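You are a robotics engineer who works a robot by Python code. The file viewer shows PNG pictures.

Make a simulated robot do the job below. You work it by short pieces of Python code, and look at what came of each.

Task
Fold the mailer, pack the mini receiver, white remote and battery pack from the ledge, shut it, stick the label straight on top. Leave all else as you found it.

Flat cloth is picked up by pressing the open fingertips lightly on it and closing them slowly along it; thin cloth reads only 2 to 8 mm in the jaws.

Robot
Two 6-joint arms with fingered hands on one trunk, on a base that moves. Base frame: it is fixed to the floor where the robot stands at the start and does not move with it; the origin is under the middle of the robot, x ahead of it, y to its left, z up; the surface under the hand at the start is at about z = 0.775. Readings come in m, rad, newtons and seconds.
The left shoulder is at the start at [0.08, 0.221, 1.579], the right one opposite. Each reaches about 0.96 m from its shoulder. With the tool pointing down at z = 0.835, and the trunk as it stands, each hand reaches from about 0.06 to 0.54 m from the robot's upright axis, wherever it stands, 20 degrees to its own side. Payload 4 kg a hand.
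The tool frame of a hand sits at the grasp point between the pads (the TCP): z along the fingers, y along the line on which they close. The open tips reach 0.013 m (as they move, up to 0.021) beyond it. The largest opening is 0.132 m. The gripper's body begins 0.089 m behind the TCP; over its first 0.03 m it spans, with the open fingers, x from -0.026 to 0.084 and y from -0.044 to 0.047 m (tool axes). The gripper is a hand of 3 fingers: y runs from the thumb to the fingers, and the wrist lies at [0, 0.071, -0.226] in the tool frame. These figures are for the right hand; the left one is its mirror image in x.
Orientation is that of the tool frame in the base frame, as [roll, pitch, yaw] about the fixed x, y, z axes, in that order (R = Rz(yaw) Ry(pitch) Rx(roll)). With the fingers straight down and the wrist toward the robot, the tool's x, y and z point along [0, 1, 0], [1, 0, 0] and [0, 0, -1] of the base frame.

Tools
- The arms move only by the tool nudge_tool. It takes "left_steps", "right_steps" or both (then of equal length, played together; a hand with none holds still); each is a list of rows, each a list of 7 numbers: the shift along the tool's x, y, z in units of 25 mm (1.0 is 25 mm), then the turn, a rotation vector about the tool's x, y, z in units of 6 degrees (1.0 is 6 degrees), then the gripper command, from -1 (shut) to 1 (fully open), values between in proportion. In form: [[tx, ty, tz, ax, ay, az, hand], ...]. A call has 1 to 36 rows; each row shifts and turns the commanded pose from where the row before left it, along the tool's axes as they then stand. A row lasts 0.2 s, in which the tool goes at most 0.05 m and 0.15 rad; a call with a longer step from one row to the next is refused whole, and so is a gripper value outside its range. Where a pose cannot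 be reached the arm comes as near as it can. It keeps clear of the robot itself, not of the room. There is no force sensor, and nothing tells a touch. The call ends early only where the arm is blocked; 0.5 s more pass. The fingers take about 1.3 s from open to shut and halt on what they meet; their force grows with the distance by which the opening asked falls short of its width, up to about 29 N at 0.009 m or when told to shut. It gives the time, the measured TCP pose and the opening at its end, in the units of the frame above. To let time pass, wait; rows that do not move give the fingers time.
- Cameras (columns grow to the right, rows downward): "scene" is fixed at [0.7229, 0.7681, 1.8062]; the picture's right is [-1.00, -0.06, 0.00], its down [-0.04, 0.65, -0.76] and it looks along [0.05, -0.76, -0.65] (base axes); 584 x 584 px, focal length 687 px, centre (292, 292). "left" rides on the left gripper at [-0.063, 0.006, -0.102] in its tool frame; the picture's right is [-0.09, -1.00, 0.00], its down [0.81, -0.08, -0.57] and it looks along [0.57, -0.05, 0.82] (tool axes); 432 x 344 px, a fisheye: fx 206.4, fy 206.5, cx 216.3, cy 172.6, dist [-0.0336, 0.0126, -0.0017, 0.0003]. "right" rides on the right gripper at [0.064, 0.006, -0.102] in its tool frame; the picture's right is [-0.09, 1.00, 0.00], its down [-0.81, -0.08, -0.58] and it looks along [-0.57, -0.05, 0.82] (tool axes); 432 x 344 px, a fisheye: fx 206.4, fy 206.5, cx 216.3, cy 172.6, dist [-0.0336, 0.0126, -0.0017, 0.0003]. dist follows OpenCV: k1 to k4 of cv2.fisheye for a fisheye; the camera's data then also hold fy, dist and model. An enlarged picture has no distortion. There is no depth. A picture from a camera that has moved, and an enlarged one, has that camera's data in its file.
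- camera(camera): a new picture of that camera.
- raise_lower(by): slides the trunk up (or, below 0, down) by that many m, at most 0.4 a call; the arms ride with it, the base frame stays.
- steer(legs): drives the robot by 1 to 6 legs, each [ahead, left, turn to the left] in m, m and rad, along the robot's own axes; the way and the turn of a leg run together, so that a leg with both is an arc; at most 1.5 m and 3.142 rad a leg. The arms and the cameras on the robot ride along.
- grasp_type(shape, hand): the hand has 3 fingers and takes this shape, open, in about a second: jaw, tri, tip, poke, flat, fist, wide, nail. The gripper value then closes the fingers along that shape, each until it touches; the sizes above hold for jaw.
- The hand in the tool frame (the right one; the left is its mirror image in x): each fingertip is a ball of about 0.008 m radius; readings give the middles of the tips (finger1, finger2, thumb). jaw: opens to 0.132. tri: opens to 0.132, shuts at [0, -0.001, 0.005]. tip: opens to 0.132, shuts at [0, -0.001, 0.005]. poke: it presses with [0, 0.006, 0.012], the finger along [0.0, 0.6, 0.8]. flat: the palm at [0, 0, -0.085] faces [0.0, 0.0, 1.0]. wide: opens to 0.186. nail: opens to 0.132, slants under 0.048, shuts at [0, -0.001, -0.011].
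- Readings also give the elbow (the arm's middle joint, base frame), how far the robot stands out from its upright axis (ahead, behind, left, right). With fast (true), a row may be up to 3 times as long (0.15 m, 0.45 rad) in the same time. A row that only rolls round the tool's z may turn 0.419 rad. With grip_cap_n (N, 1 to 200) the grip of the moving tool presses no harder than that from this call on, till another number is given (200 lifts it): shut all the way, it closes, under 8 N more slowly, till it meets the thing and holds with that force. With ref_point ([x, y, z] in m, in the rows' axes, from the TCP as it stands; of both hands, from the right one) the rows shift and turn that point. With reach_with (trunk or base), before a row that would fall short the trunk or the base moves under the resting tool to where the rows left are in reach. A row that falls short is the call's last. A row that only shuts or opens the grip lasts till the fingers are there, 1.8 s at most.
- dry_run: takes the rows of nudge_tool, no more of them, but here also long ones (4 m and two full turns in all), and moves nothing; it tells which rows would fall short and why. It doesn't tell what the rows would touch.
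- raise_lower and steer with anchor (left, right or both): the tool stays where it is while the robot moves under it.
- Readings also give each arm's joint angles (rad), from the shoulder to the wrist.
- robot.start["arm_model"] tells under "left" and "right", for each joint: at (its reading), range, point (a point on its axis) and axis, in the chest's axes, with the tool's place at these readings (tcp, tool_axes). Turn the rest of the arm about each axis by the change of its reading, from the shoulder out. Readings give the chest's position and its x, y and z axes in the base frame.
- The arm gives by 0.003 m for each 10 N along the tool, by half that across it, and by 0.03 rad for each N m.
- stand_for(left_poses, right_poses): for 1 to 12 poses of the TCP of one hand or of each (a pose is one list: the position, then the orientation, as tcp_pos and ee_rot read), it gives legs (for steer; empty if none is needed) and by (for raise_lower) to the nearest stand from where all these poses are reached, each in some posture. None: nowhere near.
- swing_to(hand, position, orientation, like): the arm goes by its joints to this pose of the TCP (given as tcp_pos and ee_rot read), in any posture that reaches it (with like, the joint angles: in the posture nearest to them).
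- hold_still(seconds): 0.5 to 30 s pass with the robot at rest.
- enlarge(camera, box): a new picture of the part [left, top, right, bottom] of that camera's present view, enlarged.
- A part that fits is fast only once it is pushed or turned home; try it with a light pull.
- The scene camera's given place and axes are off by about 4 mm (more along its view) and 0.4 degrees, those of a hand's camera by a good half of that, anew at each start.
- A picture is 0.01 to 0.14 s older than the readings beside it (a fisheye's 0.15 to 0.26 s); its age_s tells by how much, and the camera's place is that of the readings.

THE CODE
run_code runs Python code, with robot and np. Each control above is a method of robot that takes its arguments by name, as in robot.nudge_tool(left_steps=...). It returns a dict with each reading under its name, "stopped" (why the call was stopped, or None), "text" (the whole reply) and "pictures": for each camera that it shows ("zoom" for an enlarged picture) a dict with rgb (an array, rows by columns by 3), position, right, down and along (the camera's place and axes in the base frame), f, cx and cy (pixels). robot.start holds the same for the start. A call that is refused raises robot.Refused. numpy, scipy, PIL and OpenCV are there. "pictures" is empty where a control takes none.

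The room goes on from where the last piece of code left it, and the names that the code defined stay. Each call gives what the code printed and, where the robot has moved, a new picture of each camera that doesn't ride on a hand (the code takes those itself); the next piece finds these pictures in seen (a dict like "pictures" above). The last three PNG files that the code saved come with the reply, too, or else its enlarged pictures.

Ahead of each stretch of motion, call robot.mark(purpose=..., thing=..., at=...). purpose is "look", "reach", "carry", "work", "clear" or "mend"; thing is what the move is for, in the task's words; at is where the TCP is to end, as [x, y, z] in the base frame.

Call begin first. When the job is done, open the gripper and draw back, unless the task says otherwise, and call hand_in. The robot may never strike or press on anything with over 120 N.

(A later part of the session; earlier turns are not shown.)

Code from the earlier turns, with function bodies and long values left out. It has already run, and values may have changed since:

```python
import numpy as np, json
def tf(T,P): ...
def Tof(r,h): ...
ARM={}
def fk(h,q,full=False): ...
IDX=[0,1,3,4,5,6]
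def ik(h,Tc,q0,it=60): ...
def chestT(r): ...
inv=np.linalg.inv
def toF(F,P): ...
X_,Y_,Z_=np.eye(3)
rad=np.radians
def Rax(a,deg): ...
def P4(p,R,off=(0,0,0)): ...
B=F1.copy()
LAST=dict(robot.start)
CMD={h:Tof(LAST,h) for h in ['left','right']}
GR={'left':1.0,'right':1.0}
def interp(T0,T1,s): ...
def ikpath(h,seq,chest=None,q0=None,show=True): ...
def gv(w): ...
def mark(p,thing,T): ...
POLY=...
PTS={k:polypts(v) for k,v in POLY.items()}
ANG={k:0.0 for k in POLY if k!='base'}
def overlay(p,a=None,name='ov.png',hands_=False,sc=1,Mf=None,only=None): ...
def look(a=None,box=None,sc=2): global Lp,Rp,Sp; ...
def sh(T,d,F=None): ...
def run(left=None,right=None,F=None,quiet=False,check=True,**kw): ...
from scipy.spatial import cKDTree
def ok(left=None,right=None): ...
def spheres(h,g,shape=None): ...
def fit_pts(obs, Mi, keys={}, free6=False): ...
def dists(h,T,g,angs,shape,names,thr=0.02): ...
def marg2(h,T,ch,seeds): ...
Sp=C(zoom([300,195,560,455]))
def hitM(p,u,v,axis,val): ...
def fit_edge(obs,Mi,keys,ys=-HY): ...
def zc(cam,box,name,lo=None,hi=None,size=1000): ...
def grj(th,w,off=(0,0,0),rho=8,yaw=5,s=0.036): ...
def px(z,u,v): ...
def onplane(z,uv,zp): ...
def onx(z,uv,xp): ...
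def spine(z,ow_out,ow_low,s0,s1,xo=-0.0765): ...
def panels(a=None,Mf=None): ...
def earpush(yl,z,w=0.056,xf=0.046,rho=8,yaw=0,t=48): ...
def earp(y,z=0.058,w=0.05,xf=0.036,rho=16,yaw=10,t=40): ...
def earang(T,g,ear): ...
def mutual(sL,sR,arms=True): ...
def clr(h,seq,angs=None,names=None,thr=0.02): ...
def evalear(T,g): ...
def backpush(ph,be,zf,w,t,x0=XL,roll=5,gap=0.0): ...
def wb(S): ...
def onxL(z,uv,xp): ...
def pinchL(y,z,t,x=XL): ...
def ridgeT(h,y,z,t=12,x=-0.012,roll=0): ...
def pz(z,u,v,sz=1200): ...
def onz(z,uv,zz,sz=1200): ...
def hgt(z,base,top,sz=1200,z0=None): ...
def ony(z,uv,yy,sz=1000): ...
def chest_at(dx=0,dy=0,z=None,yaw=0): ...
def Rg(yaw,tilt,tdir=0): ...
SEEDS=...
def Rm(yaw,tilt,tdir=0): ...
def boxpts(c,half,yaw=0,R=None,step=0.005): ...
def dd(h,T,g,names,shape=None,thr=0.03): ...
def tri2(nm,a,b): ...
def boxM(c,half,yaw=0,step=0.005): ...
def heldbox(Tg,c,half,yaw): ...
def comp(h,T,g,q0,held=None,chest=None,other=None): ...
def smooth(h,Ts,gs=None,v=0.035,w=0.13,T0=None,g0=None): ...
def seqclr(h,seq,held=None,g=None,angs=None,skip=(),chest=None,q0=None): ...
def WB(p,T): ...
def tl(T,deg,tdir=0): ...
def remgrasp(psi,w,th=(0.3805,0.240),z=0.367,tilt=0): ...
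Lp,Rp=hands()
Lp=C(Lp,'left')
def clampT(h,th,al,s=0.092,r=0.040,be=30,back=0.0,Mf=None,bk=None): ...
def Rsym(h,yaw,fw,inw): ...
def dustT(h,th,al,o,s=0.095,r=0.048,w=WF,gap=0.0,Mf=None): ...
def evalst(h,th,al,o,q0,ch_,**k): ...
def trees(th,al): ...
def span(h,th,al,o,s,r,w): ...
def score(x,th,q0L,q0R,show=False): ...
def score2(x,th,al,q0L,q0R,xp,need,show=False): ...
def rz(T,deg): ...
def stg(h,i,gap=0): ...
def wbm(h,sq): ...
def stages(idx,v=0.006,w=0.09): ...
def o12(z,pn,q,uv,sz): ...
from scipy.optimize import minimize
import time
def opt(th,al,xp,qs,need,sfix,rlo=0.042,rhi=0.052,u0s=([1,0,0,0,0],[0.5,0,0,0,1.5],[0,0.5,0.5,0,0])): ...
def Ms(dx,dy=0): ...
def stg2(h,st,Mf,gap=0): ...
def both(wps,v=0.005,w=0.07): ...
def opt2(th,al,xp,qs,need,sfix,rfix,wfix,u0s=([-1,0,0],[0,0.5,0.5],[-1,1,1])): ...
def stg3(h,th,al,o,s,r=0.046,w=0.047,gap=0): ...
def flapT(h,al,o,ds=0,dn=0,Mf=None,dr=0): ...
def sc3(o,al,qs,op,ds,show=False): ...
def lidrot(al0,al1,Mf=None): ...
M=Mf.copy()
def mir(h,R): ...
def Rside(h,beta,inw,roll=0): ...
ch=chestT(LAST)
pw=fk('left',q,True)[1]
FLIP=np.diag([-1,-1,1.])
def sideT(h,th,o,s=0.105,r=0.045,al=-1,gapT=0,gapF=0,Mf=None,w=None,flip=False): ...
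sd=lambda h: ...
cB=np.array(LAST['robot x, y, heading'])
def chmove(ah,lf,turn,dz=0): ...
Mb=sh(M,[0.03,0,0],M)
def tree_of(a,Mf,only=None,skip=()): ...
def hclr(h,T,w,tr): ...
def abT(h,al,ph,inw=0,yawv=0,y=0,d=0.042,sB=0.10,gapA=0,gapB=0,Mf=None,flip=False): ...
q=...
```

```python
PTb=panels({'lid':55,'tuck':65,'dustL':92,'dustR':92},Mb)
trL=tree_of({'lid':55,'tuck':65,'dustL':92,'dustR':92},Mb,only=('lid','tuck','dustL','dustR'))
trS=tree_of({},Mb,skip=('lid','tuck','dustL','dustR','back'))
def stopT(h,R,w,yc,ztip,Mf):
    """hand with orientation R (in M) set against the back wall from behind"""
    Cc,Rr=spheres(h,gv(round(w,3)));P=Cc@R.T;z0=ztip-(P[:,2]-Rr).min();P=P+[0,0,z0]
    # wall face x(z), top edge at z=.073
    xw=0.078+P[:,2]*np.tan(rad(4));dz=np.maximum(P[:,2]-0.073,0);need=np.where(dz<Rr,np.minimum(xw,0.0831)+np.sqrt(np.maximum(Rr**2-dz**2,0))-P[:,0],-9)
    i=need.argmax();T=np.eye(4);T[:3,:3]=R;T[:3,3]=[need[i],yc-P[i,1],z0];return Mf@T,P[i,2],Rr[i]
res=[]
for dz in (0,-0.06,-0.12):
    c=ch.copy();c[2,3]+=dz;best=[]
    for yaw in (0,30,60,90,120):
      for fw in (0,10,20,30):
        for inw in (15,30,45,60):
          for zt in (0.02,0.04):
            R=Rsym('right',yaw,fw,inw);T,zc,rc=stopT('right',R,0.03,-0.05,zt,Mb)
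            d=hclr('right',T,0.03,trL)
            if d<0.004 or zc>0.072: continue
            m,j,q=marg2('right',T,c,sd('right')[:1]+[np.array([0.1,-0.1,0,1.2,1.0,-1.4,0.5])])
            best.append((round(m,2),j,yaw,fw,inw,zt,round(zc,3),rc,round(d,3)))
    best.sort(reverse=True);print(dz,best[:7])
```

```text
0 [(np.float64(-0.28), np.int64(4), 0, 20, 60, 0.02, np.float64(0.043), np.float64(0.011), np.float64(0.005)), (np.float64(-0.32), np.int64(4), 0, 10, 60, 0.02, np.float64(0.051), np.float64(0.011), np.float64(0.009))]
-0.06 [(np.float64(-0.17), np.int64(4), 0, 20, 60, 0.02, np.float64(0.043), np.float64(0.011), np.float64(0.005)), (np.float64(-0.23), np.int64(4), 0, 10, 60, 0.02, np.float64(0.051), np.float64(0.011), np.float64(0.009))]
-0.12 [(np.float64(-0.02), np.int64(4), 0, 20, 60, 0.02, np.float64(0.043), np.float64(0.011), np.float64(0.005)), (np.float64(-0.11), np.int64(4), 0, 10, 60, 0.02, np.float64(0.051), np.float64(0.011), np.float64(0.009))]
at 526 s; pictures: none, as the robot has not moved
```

```python
def lidtree(al,Mf,smin=0.02,ph=65):
    PT=panels({'lid':al,'tuck':ph,'dustL':92,'dustR':92},Mf);P=[tf(PT[k],PTS[k][PTS[k][:,0]>0.1495+smin]) for k in ('lid','tuck','dustL','dustR')];return cKDTree(np.concatenate(P))
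t0=time.time()
for dx in (0.0,0.03):
  Mb=sh(M,[dx,0,0],M);trL=lidtree(60,Mb);cand=[]
  for yaw in (-30,0,30,60,90,120,150,180):
    for fw in (-10,0,10,20,30):
      for inw in (0,15,30,45,60):
        for zt in (0.025,0.045):
            R=Rsym('right',yaw,fw,inw);T,zc,rc=stopT('right',R,0.03,-0.06,zt,Mb);d=hclr('right',T,0.03,trL)
            if d>0.004 and zc<0.076: cand.append((yaw,fw,inw,zt,round(zc,3),round(d,3),T))
  for dz in (0,-0.1,-0.2):
    c=ch.copy();c[2,3]+=dz;best=[]
    for cd in cand:
        m,j,q=marg2('right',cd[-1],c,[np.array([0.1,-0.1,0,1.2,1.0,-1.2,0.3+rad(cd[0])*0.8])]);best.append((round(float(m),2),int(j))+tuple(float(x) for x in cd[:-1]))
    best.sort(reverse=True);print(dx,dz,len(cand),best[:5])
print(time.time()-t0)
```

```text
0.0 0 186 [(0.9, 4, 90.0, 20.0, 15.0, 0.045, 0.074, 0.013), (0.86, 4, 120.0, 10.0, 15.0, 0.045, 0.073, 0.013), (0.83, 4, 90.0, 10.0, 0.0, 0.045, 0.071, 0.017), (0.81, 4, 90.0, 10.0, 15.0, 0.045, 0.074, 0.017), (0.78, 7, 120.0, 20.0, 0.0, 0.045, 0.076, 0.01)]
0.0 -0.1 186 [(1.14, 6, 120.0, 10.0, 30.0, 0.045, 0.075, 0.014), (1.14, 4, 120.0, 30.0, 15.0, 0.025, 0.074, 0.015), (1.11, 4, 150.0, 30.0, 30.0, 0.025, 0.075, 0.009), (1.08, 4, 120.0, 30.0, 30.0, 0.025, 0.073, 0.014), (1.06, 4, 120.0, 10.0, 30.0, 0.025, 0.075, 0.02)]
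0.0 -0.2 186 [(1.07, 4, 120.0, 20.0, 45.0, 0.025, 0.074, 0.018), (1.04, 6, 120.0, 10.0, 45.0, 0.025, 0.073, 0.021), (1.01, 7, 150.0, 20.0, 60.0, 0.045, 0.076, 0.021), (0.98, 4, 120.0, 30.0, 45.0, 0.045, 0.075, 0.015), (0.93, 6, 120.0, 0.0, 60.0, 0.045, 0.074, 0.022)]
0.03 0 186 [(0.83, 4, 120.0, 20.0, 0.0, 0.045, 0.076, 0.01), (0.78, 4, 90.0, 20.0, 15.0, 0.045, 0.074, 0.013), (0.73, 4, 120.0, 10.0, 15.0, 0.045, 0.073, 0.013), (0.69, 4, 90.0, 10.0, 0.0, 0.045, 0.071, 0.017), (0.67, 4, 90.0, 10.0, 15.0, 0.045, 0.074, 0.017)]
0.03 -0.1 186 [(1.11, 4, 120.0, 30.0, 15.0, 0.025, 0.074, 0.015), (1.1, 4, 120.0, 20.0, 15.0, 0.025, 0.071, 0.017), (1.07, 4, 120.0, 10.0, 30.0, 0.045, 0.075, 0.014), (1.05, 7, 180.0, 30.0, 45.0, 0.045, 0.073, 0.012), (1.03, 6, 90.0, 20.0, 0.0, 0.025, 0.074, 0.013)]
0.03 -0.2 186 [(1.05, 6, 120.0, 30.0, 45.0, 0.045, 0.075, 0.015), (1.05, 6, 120.0, 20.0, 45.0, 0.025, 0.074, 0.018), (1.03, 7, 150.0, 20.0, 60.0, 0.045, 0.076, 0.021), (1.02, 6, 120.0, 10.0, 45.0, 0.025, 0.073, 0.021), (1.01, 4, 150.0, 30.0, 45.0, 0.045, 0.074, 0.018)]
46.247416496276855
at 526 s; pictures: none, as the robot has not moved
```

```python
FL={'left':True,'right':False};TRC={}
def tipmask(Cc,w): return np.min([np.linalg.norm(Cc-p,axis=1) for p in ([0.012,w/2+0.008,0.005],[-0.012,w/2+0.008,0.005],[0,-w/2-0.0095,0.0043])],axis=0)<0.0125
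def sc4(h,x,th,q0,xp,gT,gF,show=False,s=0.105,r=0.05):
    if th not in TRC: TRC[th]=tree_of({'lid':-1,'dustL':th,'dustR':th},M)
    T,w=sideT(h,th,x,s=s,r=r,gapT=gT,gapF=gF,flip=FL[h]);w_=min(max(w,0),0.132)
    Cc,Rr=spheres(h,gv(round(w_,3)));d=TRC[th].query(tf(T,Cc))[0]-Rr-0.00125;tm=tipmask(Cc,w_)
    rear=tf(inv(panels()['lid']),tf(T,[[0,-w/2-0.0095,0.0043]] if FL[h] else [[0.012,w/2+0.008,0.005],[-0.012,w/2+0.008,0.005]]));ry=np.abs(rear[:,1]).min()+(0 if h=='left' else 0.0035)
    q,e=ik(h,inv(ch)@T,q0,60);rng=ARM[h]['rng'];m=np.minimum(q-rng[:,0],rng[:,1]-q)[IDX].min() if e<2e-3 else -e*5
    c=max(0,0.2-m)*5+max(0,0.002-d[~tm].min())*200+max(0,-0.0015-d[tm].min())*200+np.sum(((x-xp)/30)**2)+(x[2]+5)**2/40**2+max(0,w-0.125)*100
    if th>=120: c+=max(0,ry-(0.105 if th<135 else 0.097))*150
    if show: print(h,th,x.round(1),'w %.3f'%w,'rear',rear.round(3).tolist(),'clr %.1f %.1f'%(d[~tm].min()*1e3,d[tm].min()*1e3),'m %.2f'%m,q.round(1),'c %.2f'%c)
    return c,q
PIN={}
for h,x0,q0 in (('left',[12,72,0],[0.1,0.2,0,1.0,1.4,-1.0,2.8]),('right',[15,70,5],[0.1,-0.1,0,1.3,1.4,-1.8,0])):
    PIN[h]={};x0=np.array(x0,float);q0=np.array(q0,float)
    for chain in (((122,0,0.001),(142,0,0.001),(164,0,0.001)),((100,0,0.003),(76,0,0.004),(53,0.002,0.005))):
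        xp=x0 if 122 not in PIN[h] else PIN[h][122][0];q=q0 if 122 not in PIN[h] else PIN[h][122][3]
        for th,gT,gF in chain:
            s=minimize(lambda u:sc4(h,xp+u*10,th,q,xp,gT,gF)[0],np.zeros(3),method='Nelder-Mead',options=dict(maxfev=150,initial_simplex=np.r_[np.zeros((1,3)),np.eye(3)*0.6]))
            x=xp+s.x*10;c,q=sc4(h,x,th,q,xp,gT,gF,True);PIN[h][th]=(x,gT,gF,q);xp=x
```

```text
left 122 [ 7.5 72.7 -1.6] w 0.043 rear [[0.258, 0.105, -0.01]] clr 8.5 -0.9 m 0.34 [ 0.2  0.3  0.   0.9  1.5 -1.1  2.7] c 0.03
left 142 [ 7.5 72.7 -2.8] w 0.033 rear [[0.257, 0.088, -0.01]] clr 7.5 0.2 m 0.31 [ 0.2  0.3  0.   0.9  1.5 -1.1  2.7] c 0.00
left 164 [ 7.5 72.7 -3.6] w 0.017 rear [[0.256, 0.073, -0.01]] clr 8.8 0.3 m 0.30 [ 0.1  0.3  0.   0.9  1.5 -1.   2.7] c 0.00
left 100 [ 7.5 72.7 -2.8] w 0.047 rear [[0.257, 0.126, -0.012]] clr 9.9 -0.9 m 0.34 [ 0.3  0.3  0.   0.9  1.4 -1.1  2.7] c 0.00
left 76 [ 7.5 72.7 -3.6] w 0.042 rear [[0.256, 0.146, -0.013]] clr 5.6 -0.8 m 0.36 [ 0.3  0.4  0.   0.8  1.4 -1.2  2.6] c 0.00
left 53 [ 4.6 72.9 -3.9] w 0.028 rear [[0.256, 0.158, -0.014]] clr 2.0 -0.1 m 0.30 [ 0.3  0.5  0.   0.5  1.5 -1.2  2.5] c 0.01
right 122 [15.2 63.8  9.6] w 0.046 rear [[0.28, -0.101, -0.011], [0.259, -0.112, -0.013]] clr 6.1 -0.5 m 0.13 [ 0.2  0.1  0.   1.3  1.  -1.9 -0.2] c 0.57
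right 142 [19.9 63.8  5.9] w 0.036 rear [[0.275, -0.088, -0.011], [0.253, -0.098, -0.011]] clr 5.7 -0.1 m 0.20 [ 0.2  0.1  0.   1.3  1.1 -1.8 -0.1] c 0.11
right 164 [19.9 63.8  2. ] w 0.019 rear [[0.269, -0.07, -0.012], [0.247, -0.08, -0.011]] clr 5.5 0.6 m 0.21 [ 0.2  0.1  0.   1.2  1.1 -1.8 -0.1] c 0.05
right 100 [25.6 63.3  7.7] w 0.055 rear [[0.28, -0.135, -0.013], [0.258, -0.145, -0.013]] clr 11.6 0.1 m 0.20 [ 0.3  0.   0.   1.4  1.1 -1.8 -0.1] c 0.22
right 76 [30.4 63.2  4.6] w 0.054 rear [[0.276, -0.161, -0.016], [0.253, -0.171, -0.014]] clr 4.8 0.0 m 0.20 [ 0.4 -0.   0.   1.4  1.1 -1.8 -0.1] c 0.09
right 53 [31.3 66.7  7.4] w 0.039 rear [[0.276, -0.173, -0.015], [0.253, -0.181, -0.015]] clr -0.3 0.5 m 0.20 [ 0.4  0.   0.   1.3  1.2 -1.8 -0.2] c 0.58
at 526 s; pictures: none, as the robot has not moved
```

```python
PST={'left':[(53,(5,73,-4),0.004,0.030),(76,(7,73,-4),0,0.016),(98,(7,73,-3),0,0.010),(112,(7,73,-3),0,0.008),(135,(7.5,73,-3),0,0.001),(163,(7.5,73,-4),0,0.0005)],
     'right':[(53,(22,66,7),0.004,0.028),(76,(20,65,7),0,0.014),(98,(14,65,9),0,0.010),(112,(11,65,10),0,0.008),(135,(16,64,6),0,0.001),(163,(20,64,1),0,0.0005)]}
BI2={'left':np.array([0.0005,0.004,-0.003]),'right':np.array([0,0.003,-0.0022])}
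def pst(h,i,bias=True,Mf=None):
    th,o,gT,gF=PST[h][i];T,w=sideT(h,th,o,s=0.105,r=0.049,gapT=gT,gapF=gF,flip=FL[h],Mf=Mf);return (sh(T,BI2[h],M) if bias else T),gv(w)
for h in PST:
    for i in range(6):
        T,g=pst(h,i,False);th=PST[h][i][0]
        print(h,th,toF(M,T[:3,3]),'w %.3f'%((g+1)*0.066),list(dists(h,T,g,{'lid':-1,'dustL':th,'dustR':th},None,list(POLY),0.012).items())[:5])
    ikpath(h,[pst(h,i) for i in range(6)],q0=PIN[h][53][3])
AP={}
for h,sg in (('left',1),('right',-1)):
    T1,g1=pst(h,0);Tp=sh(T1,[-0.006,sg*0.04,0.008],M);Tm=interp(CMD[h],Tp,0.5);Tm[:3,3]=tf(M,[-0.012,sg*0.195,0.175])
    T0=interp(CMD[h],Tp,0.12);T0[:3,3]=tf(M,[-0.02,sg*0.115,0.142])
    AP[h]=smooth(h,[T0,Tm,Tp,T1],[GR[h],(GR[h]+g1)/2,g1,g1],v=0.025,w=0.13);seqclr(h,AP[h])
print(ok(**AP),mutual(AP['left'],AP['right']))
```

```text
left 53 [0.0948 0.1627 0.1791] w 0.052 [('nailA-dustL', 2), ('f2A-dustL', 6), ('ftipA-dustL', 6), ('nailB-dustL', 8), ('ftipB-dustL', 11)]
left 76 [0.0801 0.1457 0.1804] w 0.053 [('nailA-dustL', 0), ('ftipA-dustL', 2), ('nailB-dustL', 4), ('ftipB-dustL', 8), ('f2A-dustL', 9)]
left 98 [0.0742 0.1275 0.1815] w 0.053 [('nailA-dustL', 0), ('ftipA-dustL', 2), ('nailB-dustL', 4), ('ftipB-dustL', 8)]
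left 112 [0.0733 0.1148 0.1816] w 0.051 [('nailA-dustL', 0), ('ftipA-dustL', 2), ('nailB-dustL', 4), ('ftipB-dustL', 8), ('ttip-lid', 10)]
left 135 [0.0733 0.0945 0.1813] w 0.037 [('nailA-dustL', 0), ('ftipA-dustL', 2), ('ttip-lid', 3), ('nailB-dustL', 5), ('ftipB-dustL', 7)]
left 163 [0.0822 0.0757 0.1799] w 0.017 [('ftipA-dustL', 2), ('ttip-lid', 2), ('nailA-dustL', 4), ('ftipB-dustL', 4), ('nailB-dustL', 7)]
left 6 rows; max err 0.0169 margins [1.57 1.46 0.   1.34 0.83 0.31] maxstep 0.43 q_end [ 0.15  0.31  0.    0.86  1.47 -1.04  2.69]
right 53 [ 0.0939 -0.1674  0.1861] w 0.059 [('nail-dustR', 3), ('ttip-dustR', 6), ('t2-dustR', 7)]
right 76 [ 0.08   -0.1469  0.1874] w 0.058 [('nail-dustR', 0), ('ttip-dustR', 2), ('t2-dustR', 10)]
right 98 [ 0.0766 -0.1246  0.1892] w 0.058 [('nail-dustR', 0), ('ttip-dustR', 2)]
right 112 [ 0.0765 -0.1103  0.1896] w 0.055 [('nail-dustR', 0), ('ttip-dustR', 2), ('ftipA-lid', 10), ('ftipA-dustR', 10)]
right 135 [ 0.0756 -0.0927  0.1857] w 0.038 [('nail-dustR', 1), ('ttip-dustR', 2), ('ftipA-lid', 3), ('ftipB-lid', 4), ('ftipB-dustR', 6)]
right 163 [ 0.0839 -0.075   0.1816] w 0.019 [('ftipB-lid', 2), ('ttip-dustR', 2), ('ftipA-lid', 4), ('nail-dustR', 4), ('f1A-lid', 8)]
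right 6 rows; max err 0.0000 margins [1.47 1.26 0.95 1.72 0.07 2.69] maxstep 0.13 q_end [ 0.17  0.14  0.    1.19  1.14 -1.8  -0.06]
left 21 rows; max err 0.0320 margins [1.41 0.93 0.   1.28 0.57 0.65] maxstep 0.23 q_end [ 0.3   0.69  0.    0.22  1.52 -1.18  2.35]
['spL 19', 'spL 28', 'spL 35', 'spL 43', 'dustL 52', 'dustL 43', 'dustL 35', 'dustL 30', 'dustL 28', 'dustL 28', 'dustL 27', 'dustL 31', 'dustL 39', 'dustL 49', 'dustL 55', 'dustL 48', 'dustL 42', 'dustL 37', 'dustL 33', 'dustL 21', 'dustL 4']
right 12 rows; max err 0.0006 margins [1.26 0.68 0.95 0.71 0.   2.71] maxstep 0.30 q_end [ 0.4   0.14  0.    1.17  1.07 -1.92 -0.28]
['spR 25', 'dustR 25', 'dustR 32', 'dustR 46', 'dustR 60', 'dustR 59', 'dustR 48', 'dustR 37', 'dustR 31', 'dustR 30', 'dustR 19', 'dustR 1']
["right hand would fall short: row 4, 5, 6, 7, 8, 9, 10 (row 4: the arm would meet the robot's body; short by 0.021 m and 0.105 rad; another posture of the arm reaches the last pose; with reach_with the robot looks for a place from which the rows are in reach)"]
False [105, 141, 182, 220, 250, 264, 289, 318, 340, 346, 335, 318, 324, 329, 334, 332, 328, 324, 318, 299, 275]
at 526 s; pictures: scene
```

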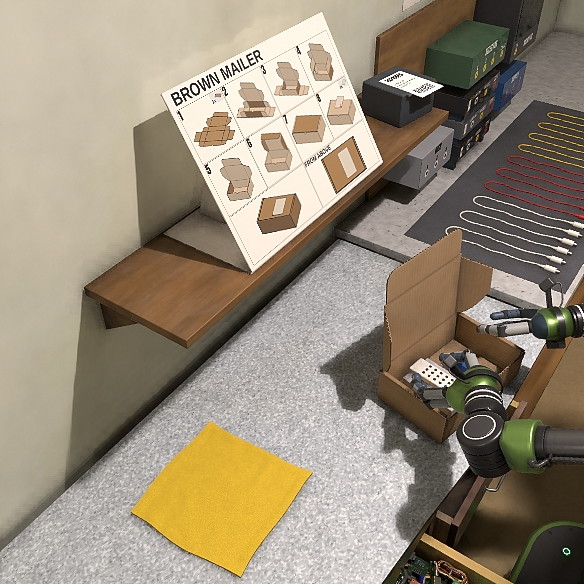

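```python
Q,E=ikpath('right',AP['right'])
for q in Q[:8]: print(q.round(2),np.round(fk('right',q,True)[1][3],3))
print(np.round(LAST['right_joint angles'],2),np.round(fk('right',np.array(LAST['right_joint angles']),True)[1][3],3))
PST['left'][0]=(53,(17,73,-1),0.004,0.022);PST['left'][1]=(76,(13,73,-1),0,0.014);PST['left'][2]=(98,(9,73,-2),0,0.010)
PST['right'][0]=(53,(28,66,7),0.004,0.022);PST['right'][1]=(76,(23,65,7),0,0.013)
def approach(h,p0,f0,pm,fm):
    sg=1 if h=='left' else -1;T1,g1=pst(h,0);Tp=sh(T1,[-0.014,sg*0.03,0.008],M);Tp[:3,:3]=interp(CMD[h],T1,0.93)[:3,:3]
    Tm=interp(CMD[h],T1,fm);Tm[:3,3]=tf(M,pm);T0=interp(CMD[h],T1,f0);T0[:3,3]=tf(M,p0)
    return smooth(h,[T0,Tm,Tp,T1],[GR[h],(GR[h]+g1)/2,g1,g1],v=0.025,w=0.13)
AP['left']=approach('left',[-0.018,0.115,0.142],0.12,[0.0,0.195,0.175],0.5);seqclr('left',AP['left'])
AP['right']=approach('right',[-0.008,-0.118,0.135],0.25,[0.01,-0.19,0.16],0.6);Q=seqclr('right',AP['right'])
for q in Q[:8]: print(q.round(2),np.round(fk('right',q,True)[1][3],3))
print(ok(**AP))
```

```text
right 12 rows; max err 0.0006 margins [1.26 0.68 0.95 0.71 0.   2.71] maxstep 0.30 q_end [ 0.4   0.14  0.    1.17  1.07 -1.92 -0.28]
[-0.26 -0.44  0.    1.5   2.15 -0.62 -0.16] [-0.045 -0.254 -0.356]
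[-0.04 -0.47  0.    1.55  1.85 -0.85 -0.01] [-0.059 -0.227 -0.352]
[ 0.21 -0.47  0.    1.58  1.63 -1.14  0.05] [-0.055 -0.194 -0.352]
[ 0.41 -0.44  0.    1.59  1.48 -1.41  0.04] [-0.038 -0.172 -0.356]
[ 0.55 -0.38  0.    1.58  1.37 -1.63  0.  ] [-0.011 -0.168 -0.363]
[ 0.61 -0.29  0.    1.54  1.29 -1.77 -0.04] [ 0.017 -0.181 -0.37 ]
[ 0.61 -0.19  0.    1.48  1.23 -1.87 -0.09] [ 0.048 -0.203 -0.375]
[ 0.59 -0.09  0.    1.41  1.18 -1.93 -0.14] [ 0.081 -0.225 -0.377]
[-0.42 -0.4   0.    1.45  2.48 -0.49 -0.39] [-0.027 -0.267 -0.36 ]
left 19 rows; max err 0.0000 margins [1.41 0.94 0.57 1.27 0.62 0.41] maxstep 0.17 q_end [ 0.32  0.35  0.    0.79  1.53 -1.05  2.6 ]
['outL 19', 'spL 28', 'spL 35', 'dustL 41', 'dustL 46', 'dustL 33', 'dustL 23', 'dustL 20', 'dustL 22', 'dustL 24', 'dustL 30', 'dustL 39', 'dustL 49', 'dustL 43', 'dustL 37', 'dustL 30', 'dustL 23', 'dustL 16', 'dustL 3']
right 10 rows; max err 0.0000 margins [1.31 0.74 1.03 0.79 0.12 2.77] maxstep 0.29 q_end [ 0.41  0.07  0.    1.25  1.12 -1.85 -0.23]
['spR 19', 'dustR 13', 'dustR 14', 'dustR 32', 'dustR 42', 'dustR 34', 'dustR 24', 'dustR 18', 'dustR 14', 'dustR 2']
[-0.22 -0.41  0.    1.46  2.07 -0.69 -0.14] [-0.035 -0.246 -0.359]
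[ 0.01 -0.41  0.    1.48  1.78 -0.95 -0.03] [-0.037 -0.221 -0.36 ]
[ 0.23 -0.39  0.    1.49  1.58 -1.21 -0.01] [-0.027 -0.198 -0.362]
[ 0.39 -0.35  0.    1.49  1.45 -1.43 -0.03] [-0.009 -0.186 -0.365]
[ 0.51 -0.29  0.    1.47  1.34 -1.62 -0.07] [ 0.015 -0.187 -0.37 ]
[ 0.56 -0.21  0.    1.45  1.26 -1.75 -0.1 ] [ 0.042 -0.201 -0.375]
[ 0.55 -0.13  0.    1.42  1.22 -1.82 -0.12] [ 0.068 -0.217 -0.377]
[ 0.53 -0.04  0.    1.37  1.17 -1.87 -0.15] [ 0.096 -0.233 -0.376]
['every row is in reach']
True
at 526 s; pictures: scene
```

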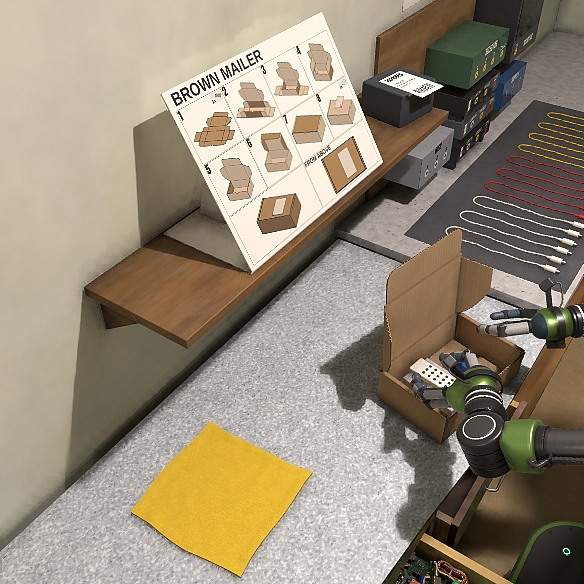

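```python
def resamp(h,seq,n,T0=None,g0=None):
    S_=[(CMD[h] if T0 is None else T0,GR[h] if g0 is None else g0)]+list(seq);out=[]
    for u in np.linspace(0,len(seq),n+1)[1:]:
        i=min(int(u),len(seq)-1);f=u-i;out.append((interp(S_[i][0],S_[i+1][0],f),S_[i][1]+(S_[i+1][1]-S_[i][1])*f))
    return out
AP['right']=resamp('right',AP['right'],19)
print(ok(**AP))
mark('mend','mailer dust flaps',AP['left'][-1][0])
run(**AP,F=M)
robot.hold_still(seconds=0.5)
look(None,[305,200,525,450])
```

```text
['every row is in reach']
True
left tcp [0.0889 0.1671 0.1821] meas-cmd(mm) [-1.4 -5.4  4.1] ang 0.48 w 0.0454 tips [[0.0605, 0.1571, 0.1693], [0.0614, 0.1501, 0.1927], [0.1212, 0.1726, 0.1804]]
right tcp [ 0.0911 -0.1697  0.1855] meas-cmd(mm) [ 0.9 -2.6  2.1] ang 0.18 w 0.0543 tips [[0.1256, -0.1772, 0.199], [0.1228, -0.1871, 0.1769], [0.0612, -0.1491, 0.1797]]
stopped None clock 530.0
chest tilt [-0.0023 -0.0001]
at 531 s; pictures: scene, s.png, l.png, r.png
```

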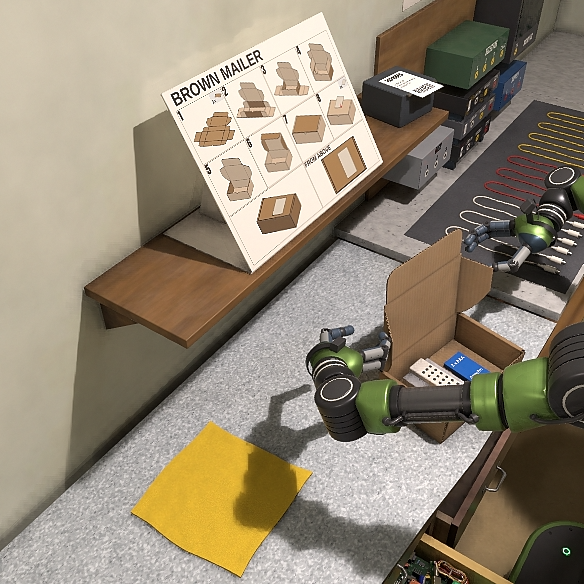

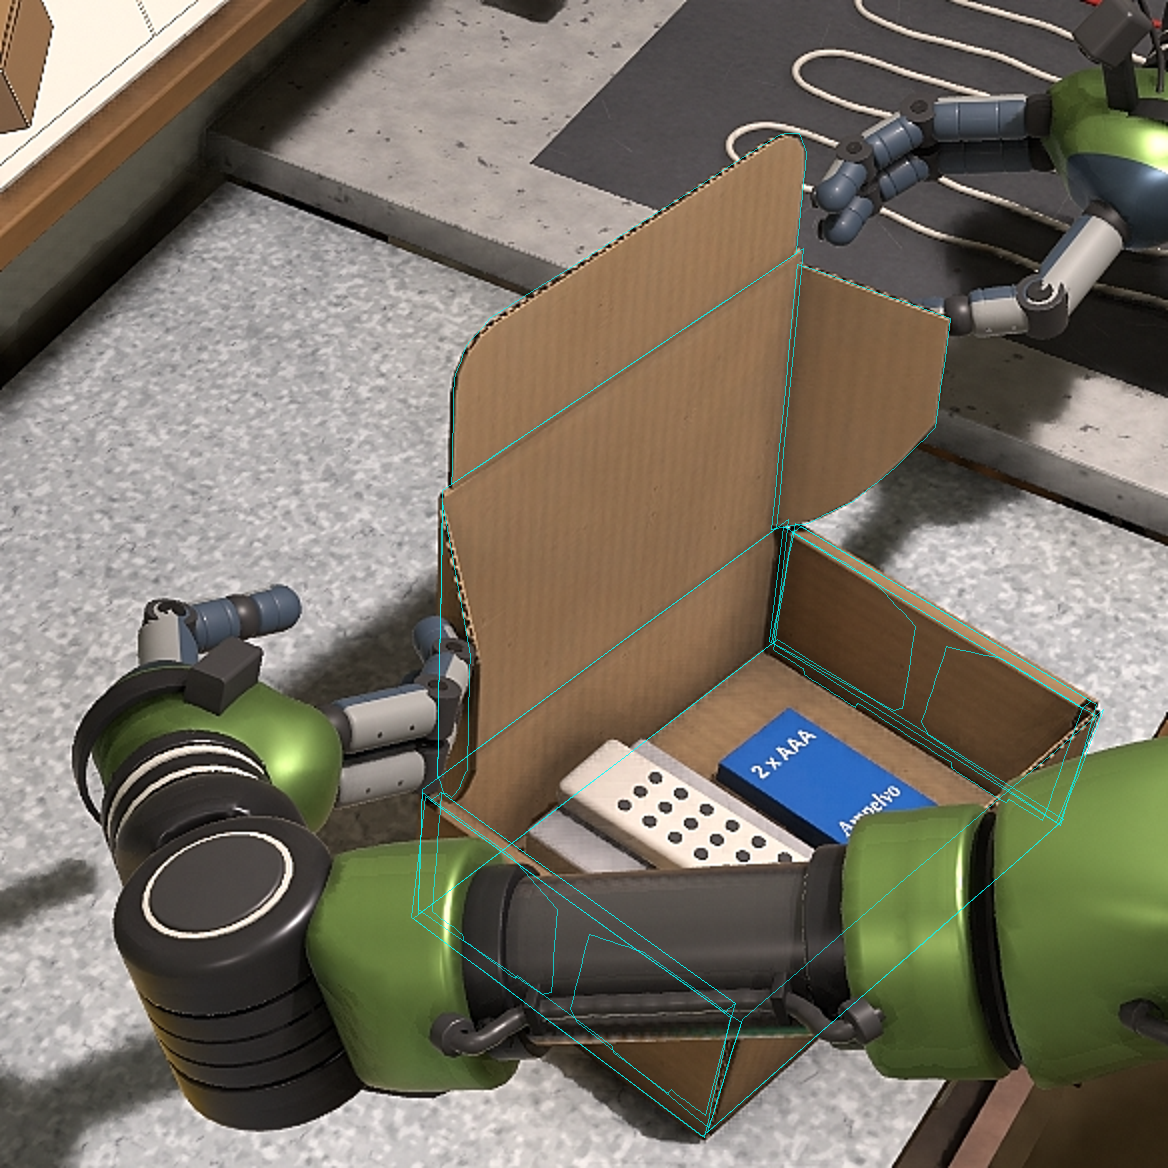

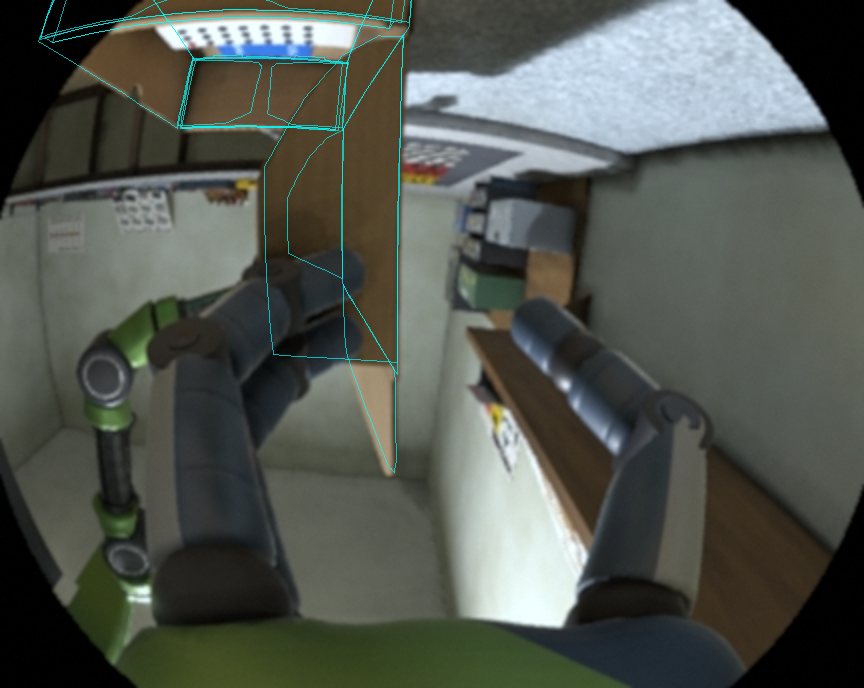

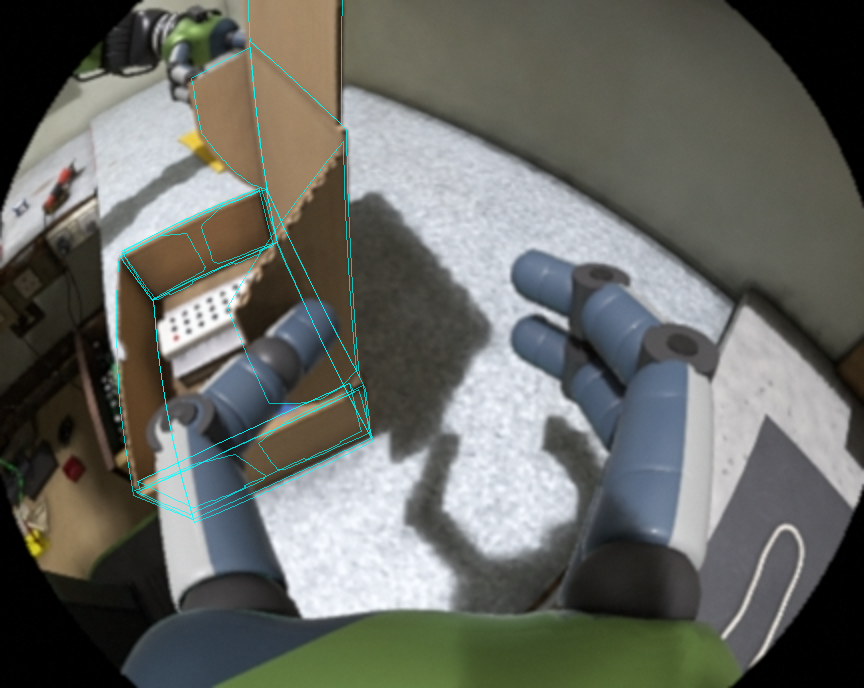

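```python
BI2={'left':np.array([0.0012,0.005,-0.004]),'right':np.array([-0.0007,0.0027,-0.0022])}
S=both({h:[pst(h,i) for i in (1,2,3)] for h in ('left','right')},v=0.007,w=0.07);print(len(S['left']),ok(**S))
mark('work','mailer dust flaps',S['left'][-1][0])
run(**S,F=M)
robot.hold_still(seconds=0.5)
ANG.update(dustL=112,dustR=112)
look(None,[305,200,525,450])
```

```text
['every row is in reach']
11 True
left tcp [0.0736 0.1165 0.1814] meas-cmd(mm) [-0.9 -3.2  3.8] ang 0.40 w 0.0508 tips [[0.0404, 0.1116, 0.17], [0.0414, 0.1049, 0.1934], [0.1077, 0.1164, 0.1785]]
right tcp [ 0.0768 -0.1099  0.1929] meas-cmd(mm) [ 1.1 -2.3  5.5] ang 0.29 w 0.0551 tips [[0.1113, -0.1063, 0.208], [0.1126, -0.1177, 0.1865], [0.0418, -0.0994, 0.185]]
stopped None clock 533.3
chest tilt [-0.0024 -0.0001]
at 534 s; pictures: scene, s.png, l.png, r.png
```

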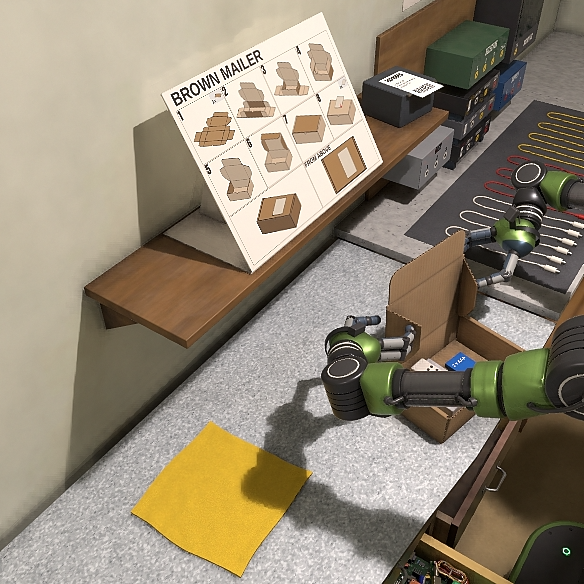

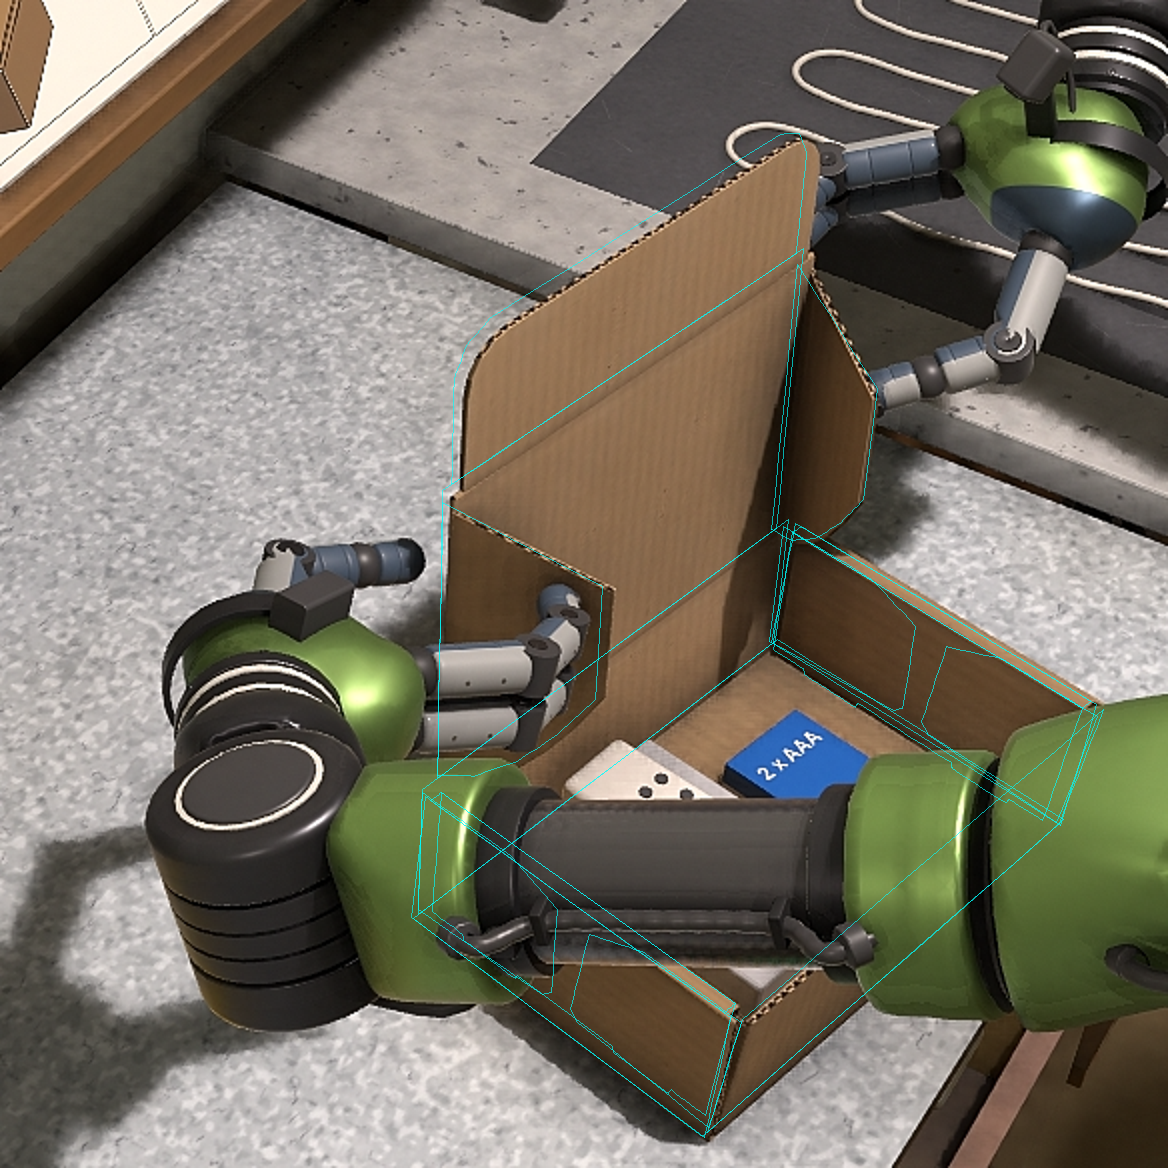

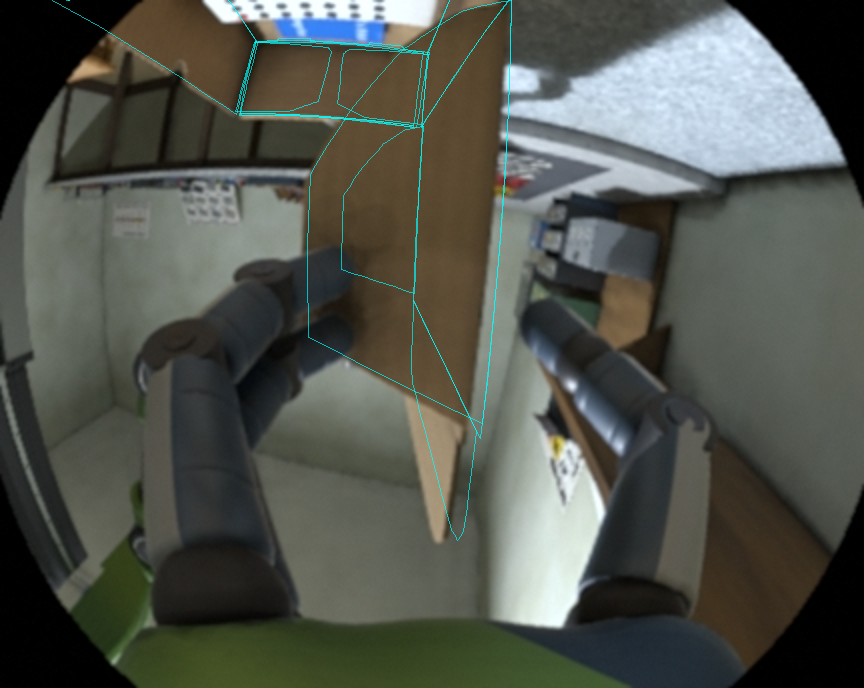

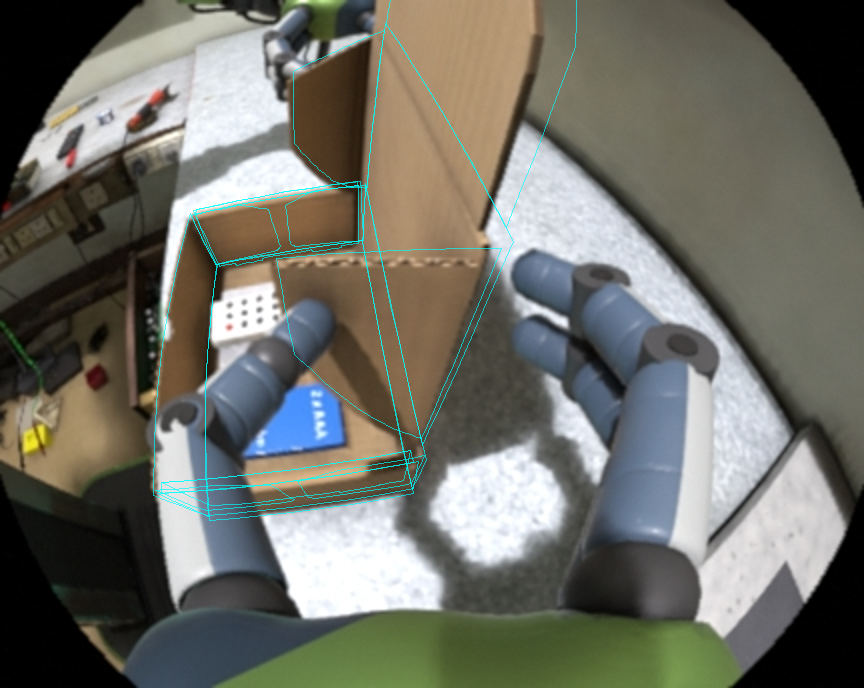

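```python
BI2={'left':np.array([-0.001,0.0035,-0.006]),'right':np.array([-0.003,0.0025,-0.005])}
S=both({h:[pst(h,i) for i in (4,5)] for h in ('left','right')},v=0.005,w=0.07);print(len(S['left']),ok(**S))
for h in S: S[h]+=[S[h][-1]]*2
mark('work','mailer dust flaps',S['left'][-1][0])
run(**S,F=M,grip_cap_n=20)
robot.hold_still(seconds=0.5)
ANG.update(dustL=163,dustR=163,lid=0)
look(None,[305,200,525,450])
for h in ('left','right'): print(np.round(LAST[h+'_fingertips'],4).tolist())
```

```text
['every row is in reach']
10 True
left tcp [0.08   0.0748 0.1785] meas-cmd(mm) [-1.2 -4.4  4.6] ang 0.40 w 0.021 tips [[0.0663, 0.0735, 0.1671], [0.0677, 0.0657, 0.1896], [0.0935, 0.0751, 0.1768]]
right tcp [ 0.0804 -0.0756  0.1802] meas-cmd(mm) [-0.5 -3.1  3.6] ang 0.38 w 0.0146 tips [[0.0966, -0.0711, 0.1887], [0.0938, -0.0815, 0.167], [0.0672, -0.0669, 0.1779]]
stopped None clock 536.9
chest tilt [-0.0023  0.    ]
[[-0.0118, 0.013, 0.0034], [0.012, 0.0141, 0.004], [-0.0003, -0.0135, 0.0016]]
[[0.0117, 0.0139, 0.0052], [-0.0126, 0.0144, 0.0049], [-0.0002, -0.0154, 0.0043]]
at 538 s; pictures: scene, s.png, l.png, r.png
```

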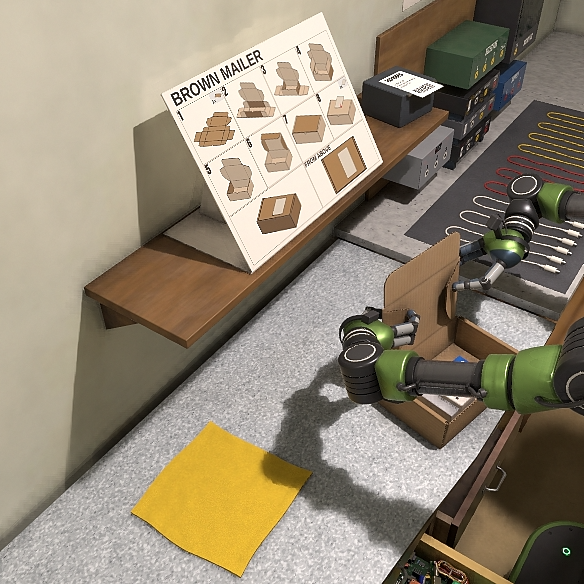

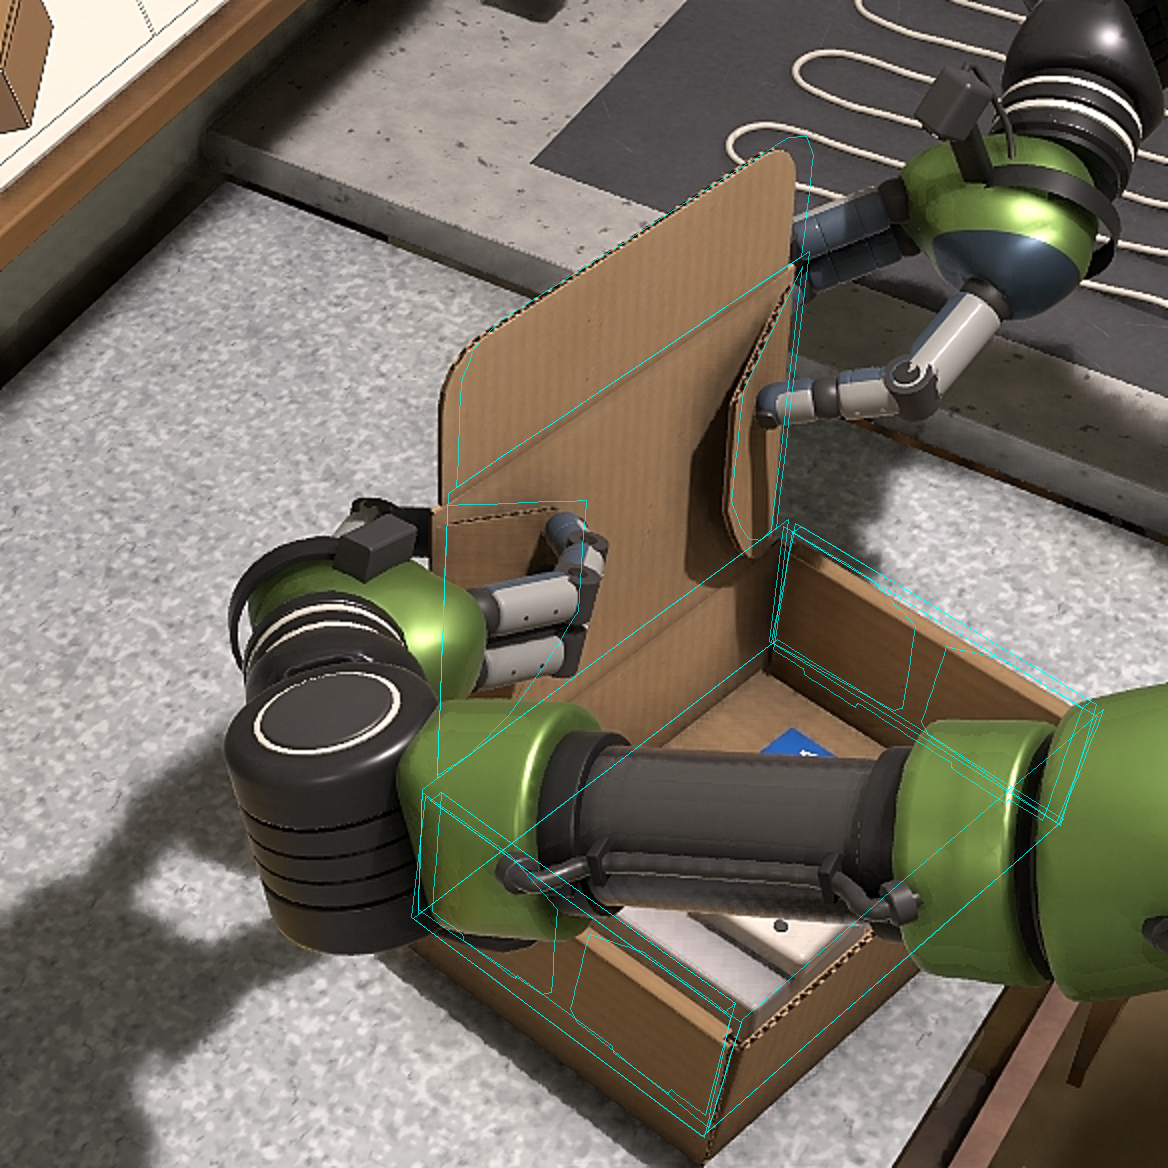

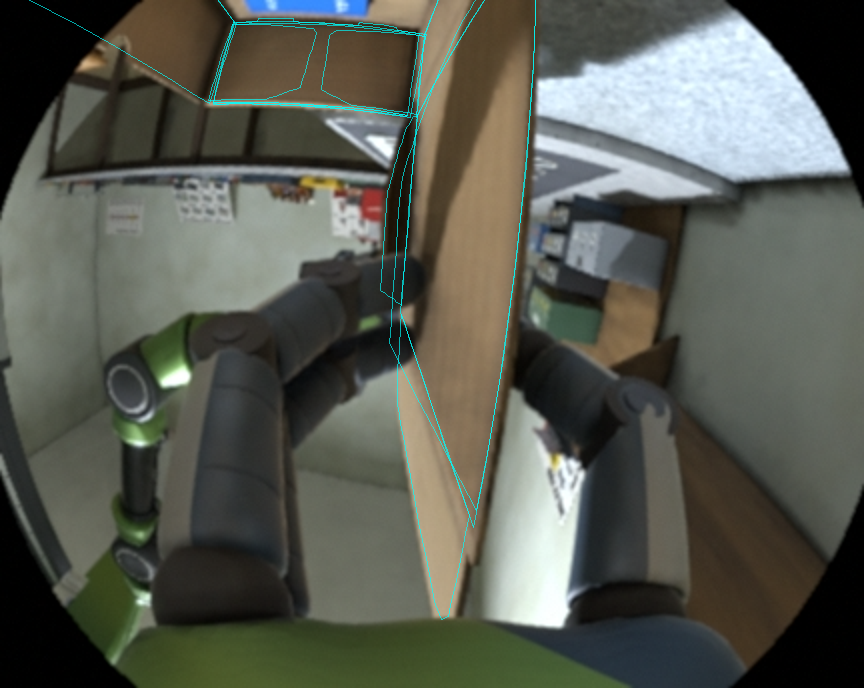

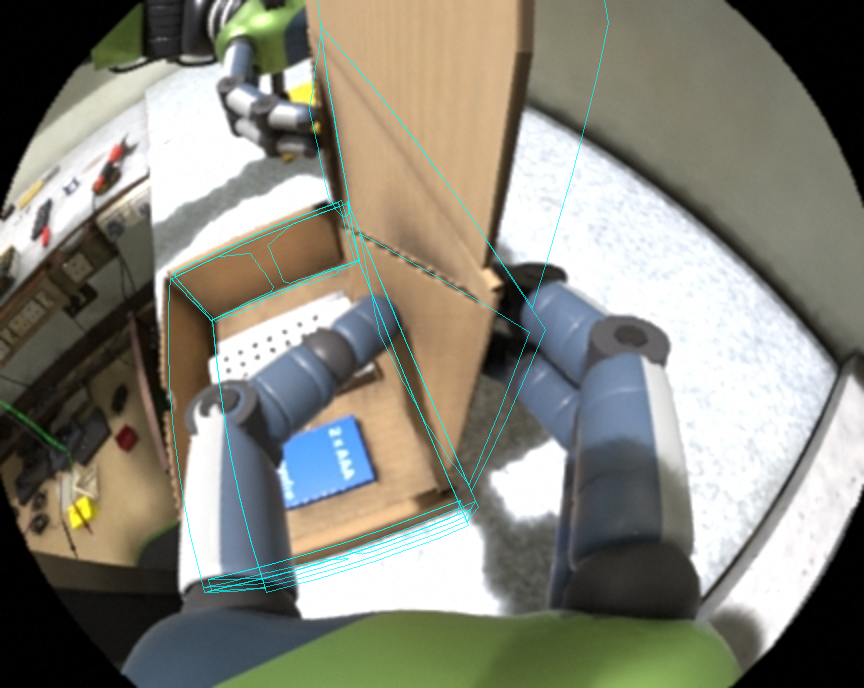

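```python
obs=[(Sp,'base',(-0.0775,0.1245,-0.0015),(702/2,1165/2)),(Sp,'front',(-0.1495,0.1215),(736/2,1046/2)),
(Sp,'dustR',(0.27,-0.1765),(729/2,402/2)),(Sp,'dustR',(0.213,-0.1765),(722/2,513/2)),(Sp,'lid',(0.2985,-0.109),(793/2,265/2)),(Sp,'lid',(0.2985,0.1125),(434/2,507/2)),
(Sp,'base',(0.075,-0.113),(762/2,668/2)),(Rp,'front',(-0.1495,0.1215),(166/2,278/2)),(Rp,'lid',(0.2985,-0.109),(494/2,272/2)),(Rp,'dustR',(0.27,-0.1765),(350/2,229/2)),
(Lp,'front',(-0.1495,-0.118),(204/2,103/2)),(Lp,'lid',(0.2985,0.1125),(476/2,562/2))]
Mf,af=fit_pts(obs,M,dict(lid=0,dustR=155))
print(np.round(inv(M)@Mf,4))
overlay(Sp,af,'s.png',sc=2,Mf=Mf);overlay(Rp,af,'r.png',sc=2,Mf=Mf);overlay(Lp,af,'l.png',sc=2,Mf=Mf)
for h in ('left','right'):
    T=Tof(LAST,h);PT=panels(af,Mf);nm='dustL' if h=='left' else 'dustR'
    tp=tf(T,LAST[h+'_fingertips']);print(h,tf(inv(PT['lid']),tp).round(4).tolist(),tf(inv(PT[nm]),tp).round(4).tolist())
print(toF(B,tf(Mf,[[-0.0775,0.1245,0],[-0.0775,-0.121,0]])))
```

```text
res [[-0.4, -0.0], [0.1, -2.2], [-0.3, 0.9], [-0.3, 1.1], [-0.7, 1.4], [-0.1, 1.3], [-0.0, 0.4], [-0.1, -3.2], [2.5, 1.0], [-0.8, -8.1], [-2.9, -1.5], [-0.8, -2.9]] (array([-0.0703, -0.1195,  0.002 ]), np.float64(-12.88)) [ 0.  0. -0.] {'lid': np.float64(-2.2), 'dustR': np.float64(162.2)}
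[[ 1.     -0.0023  0.     -0.0064]
 [ 0.0023  1.      0.      0.0105]
 [ 0.      0.      1.      0.    ]
 [ 0.      0.      0.      1.    ]]
left [[0.2423, 0.0628, 0.0189], [0.2648, 0.055, 0.02], [0.2549, 0.0644, -0.0071]] [[0.2423, 0.1656, -0.0036], [0.2648, 0.1733, -0.0023], [0.2549, 0.1564, 0.0208]]
right [[0.267, -0.0818, -0.0085], [0.2451, -0.0923, -0.0081], [0.2531, -0.0776, 0.0195]] [[0.267, -0.1358, 0.0164], [0.2451, -0.1259, 0.0128], [0.2531, -0.1484, -0.009]]
[[-0.1181  0.0192  0.002 ]
 [-0.1728 -0.2202  0.002 ]]
at 538 s; pictures: s.png, r.png, l.png
```

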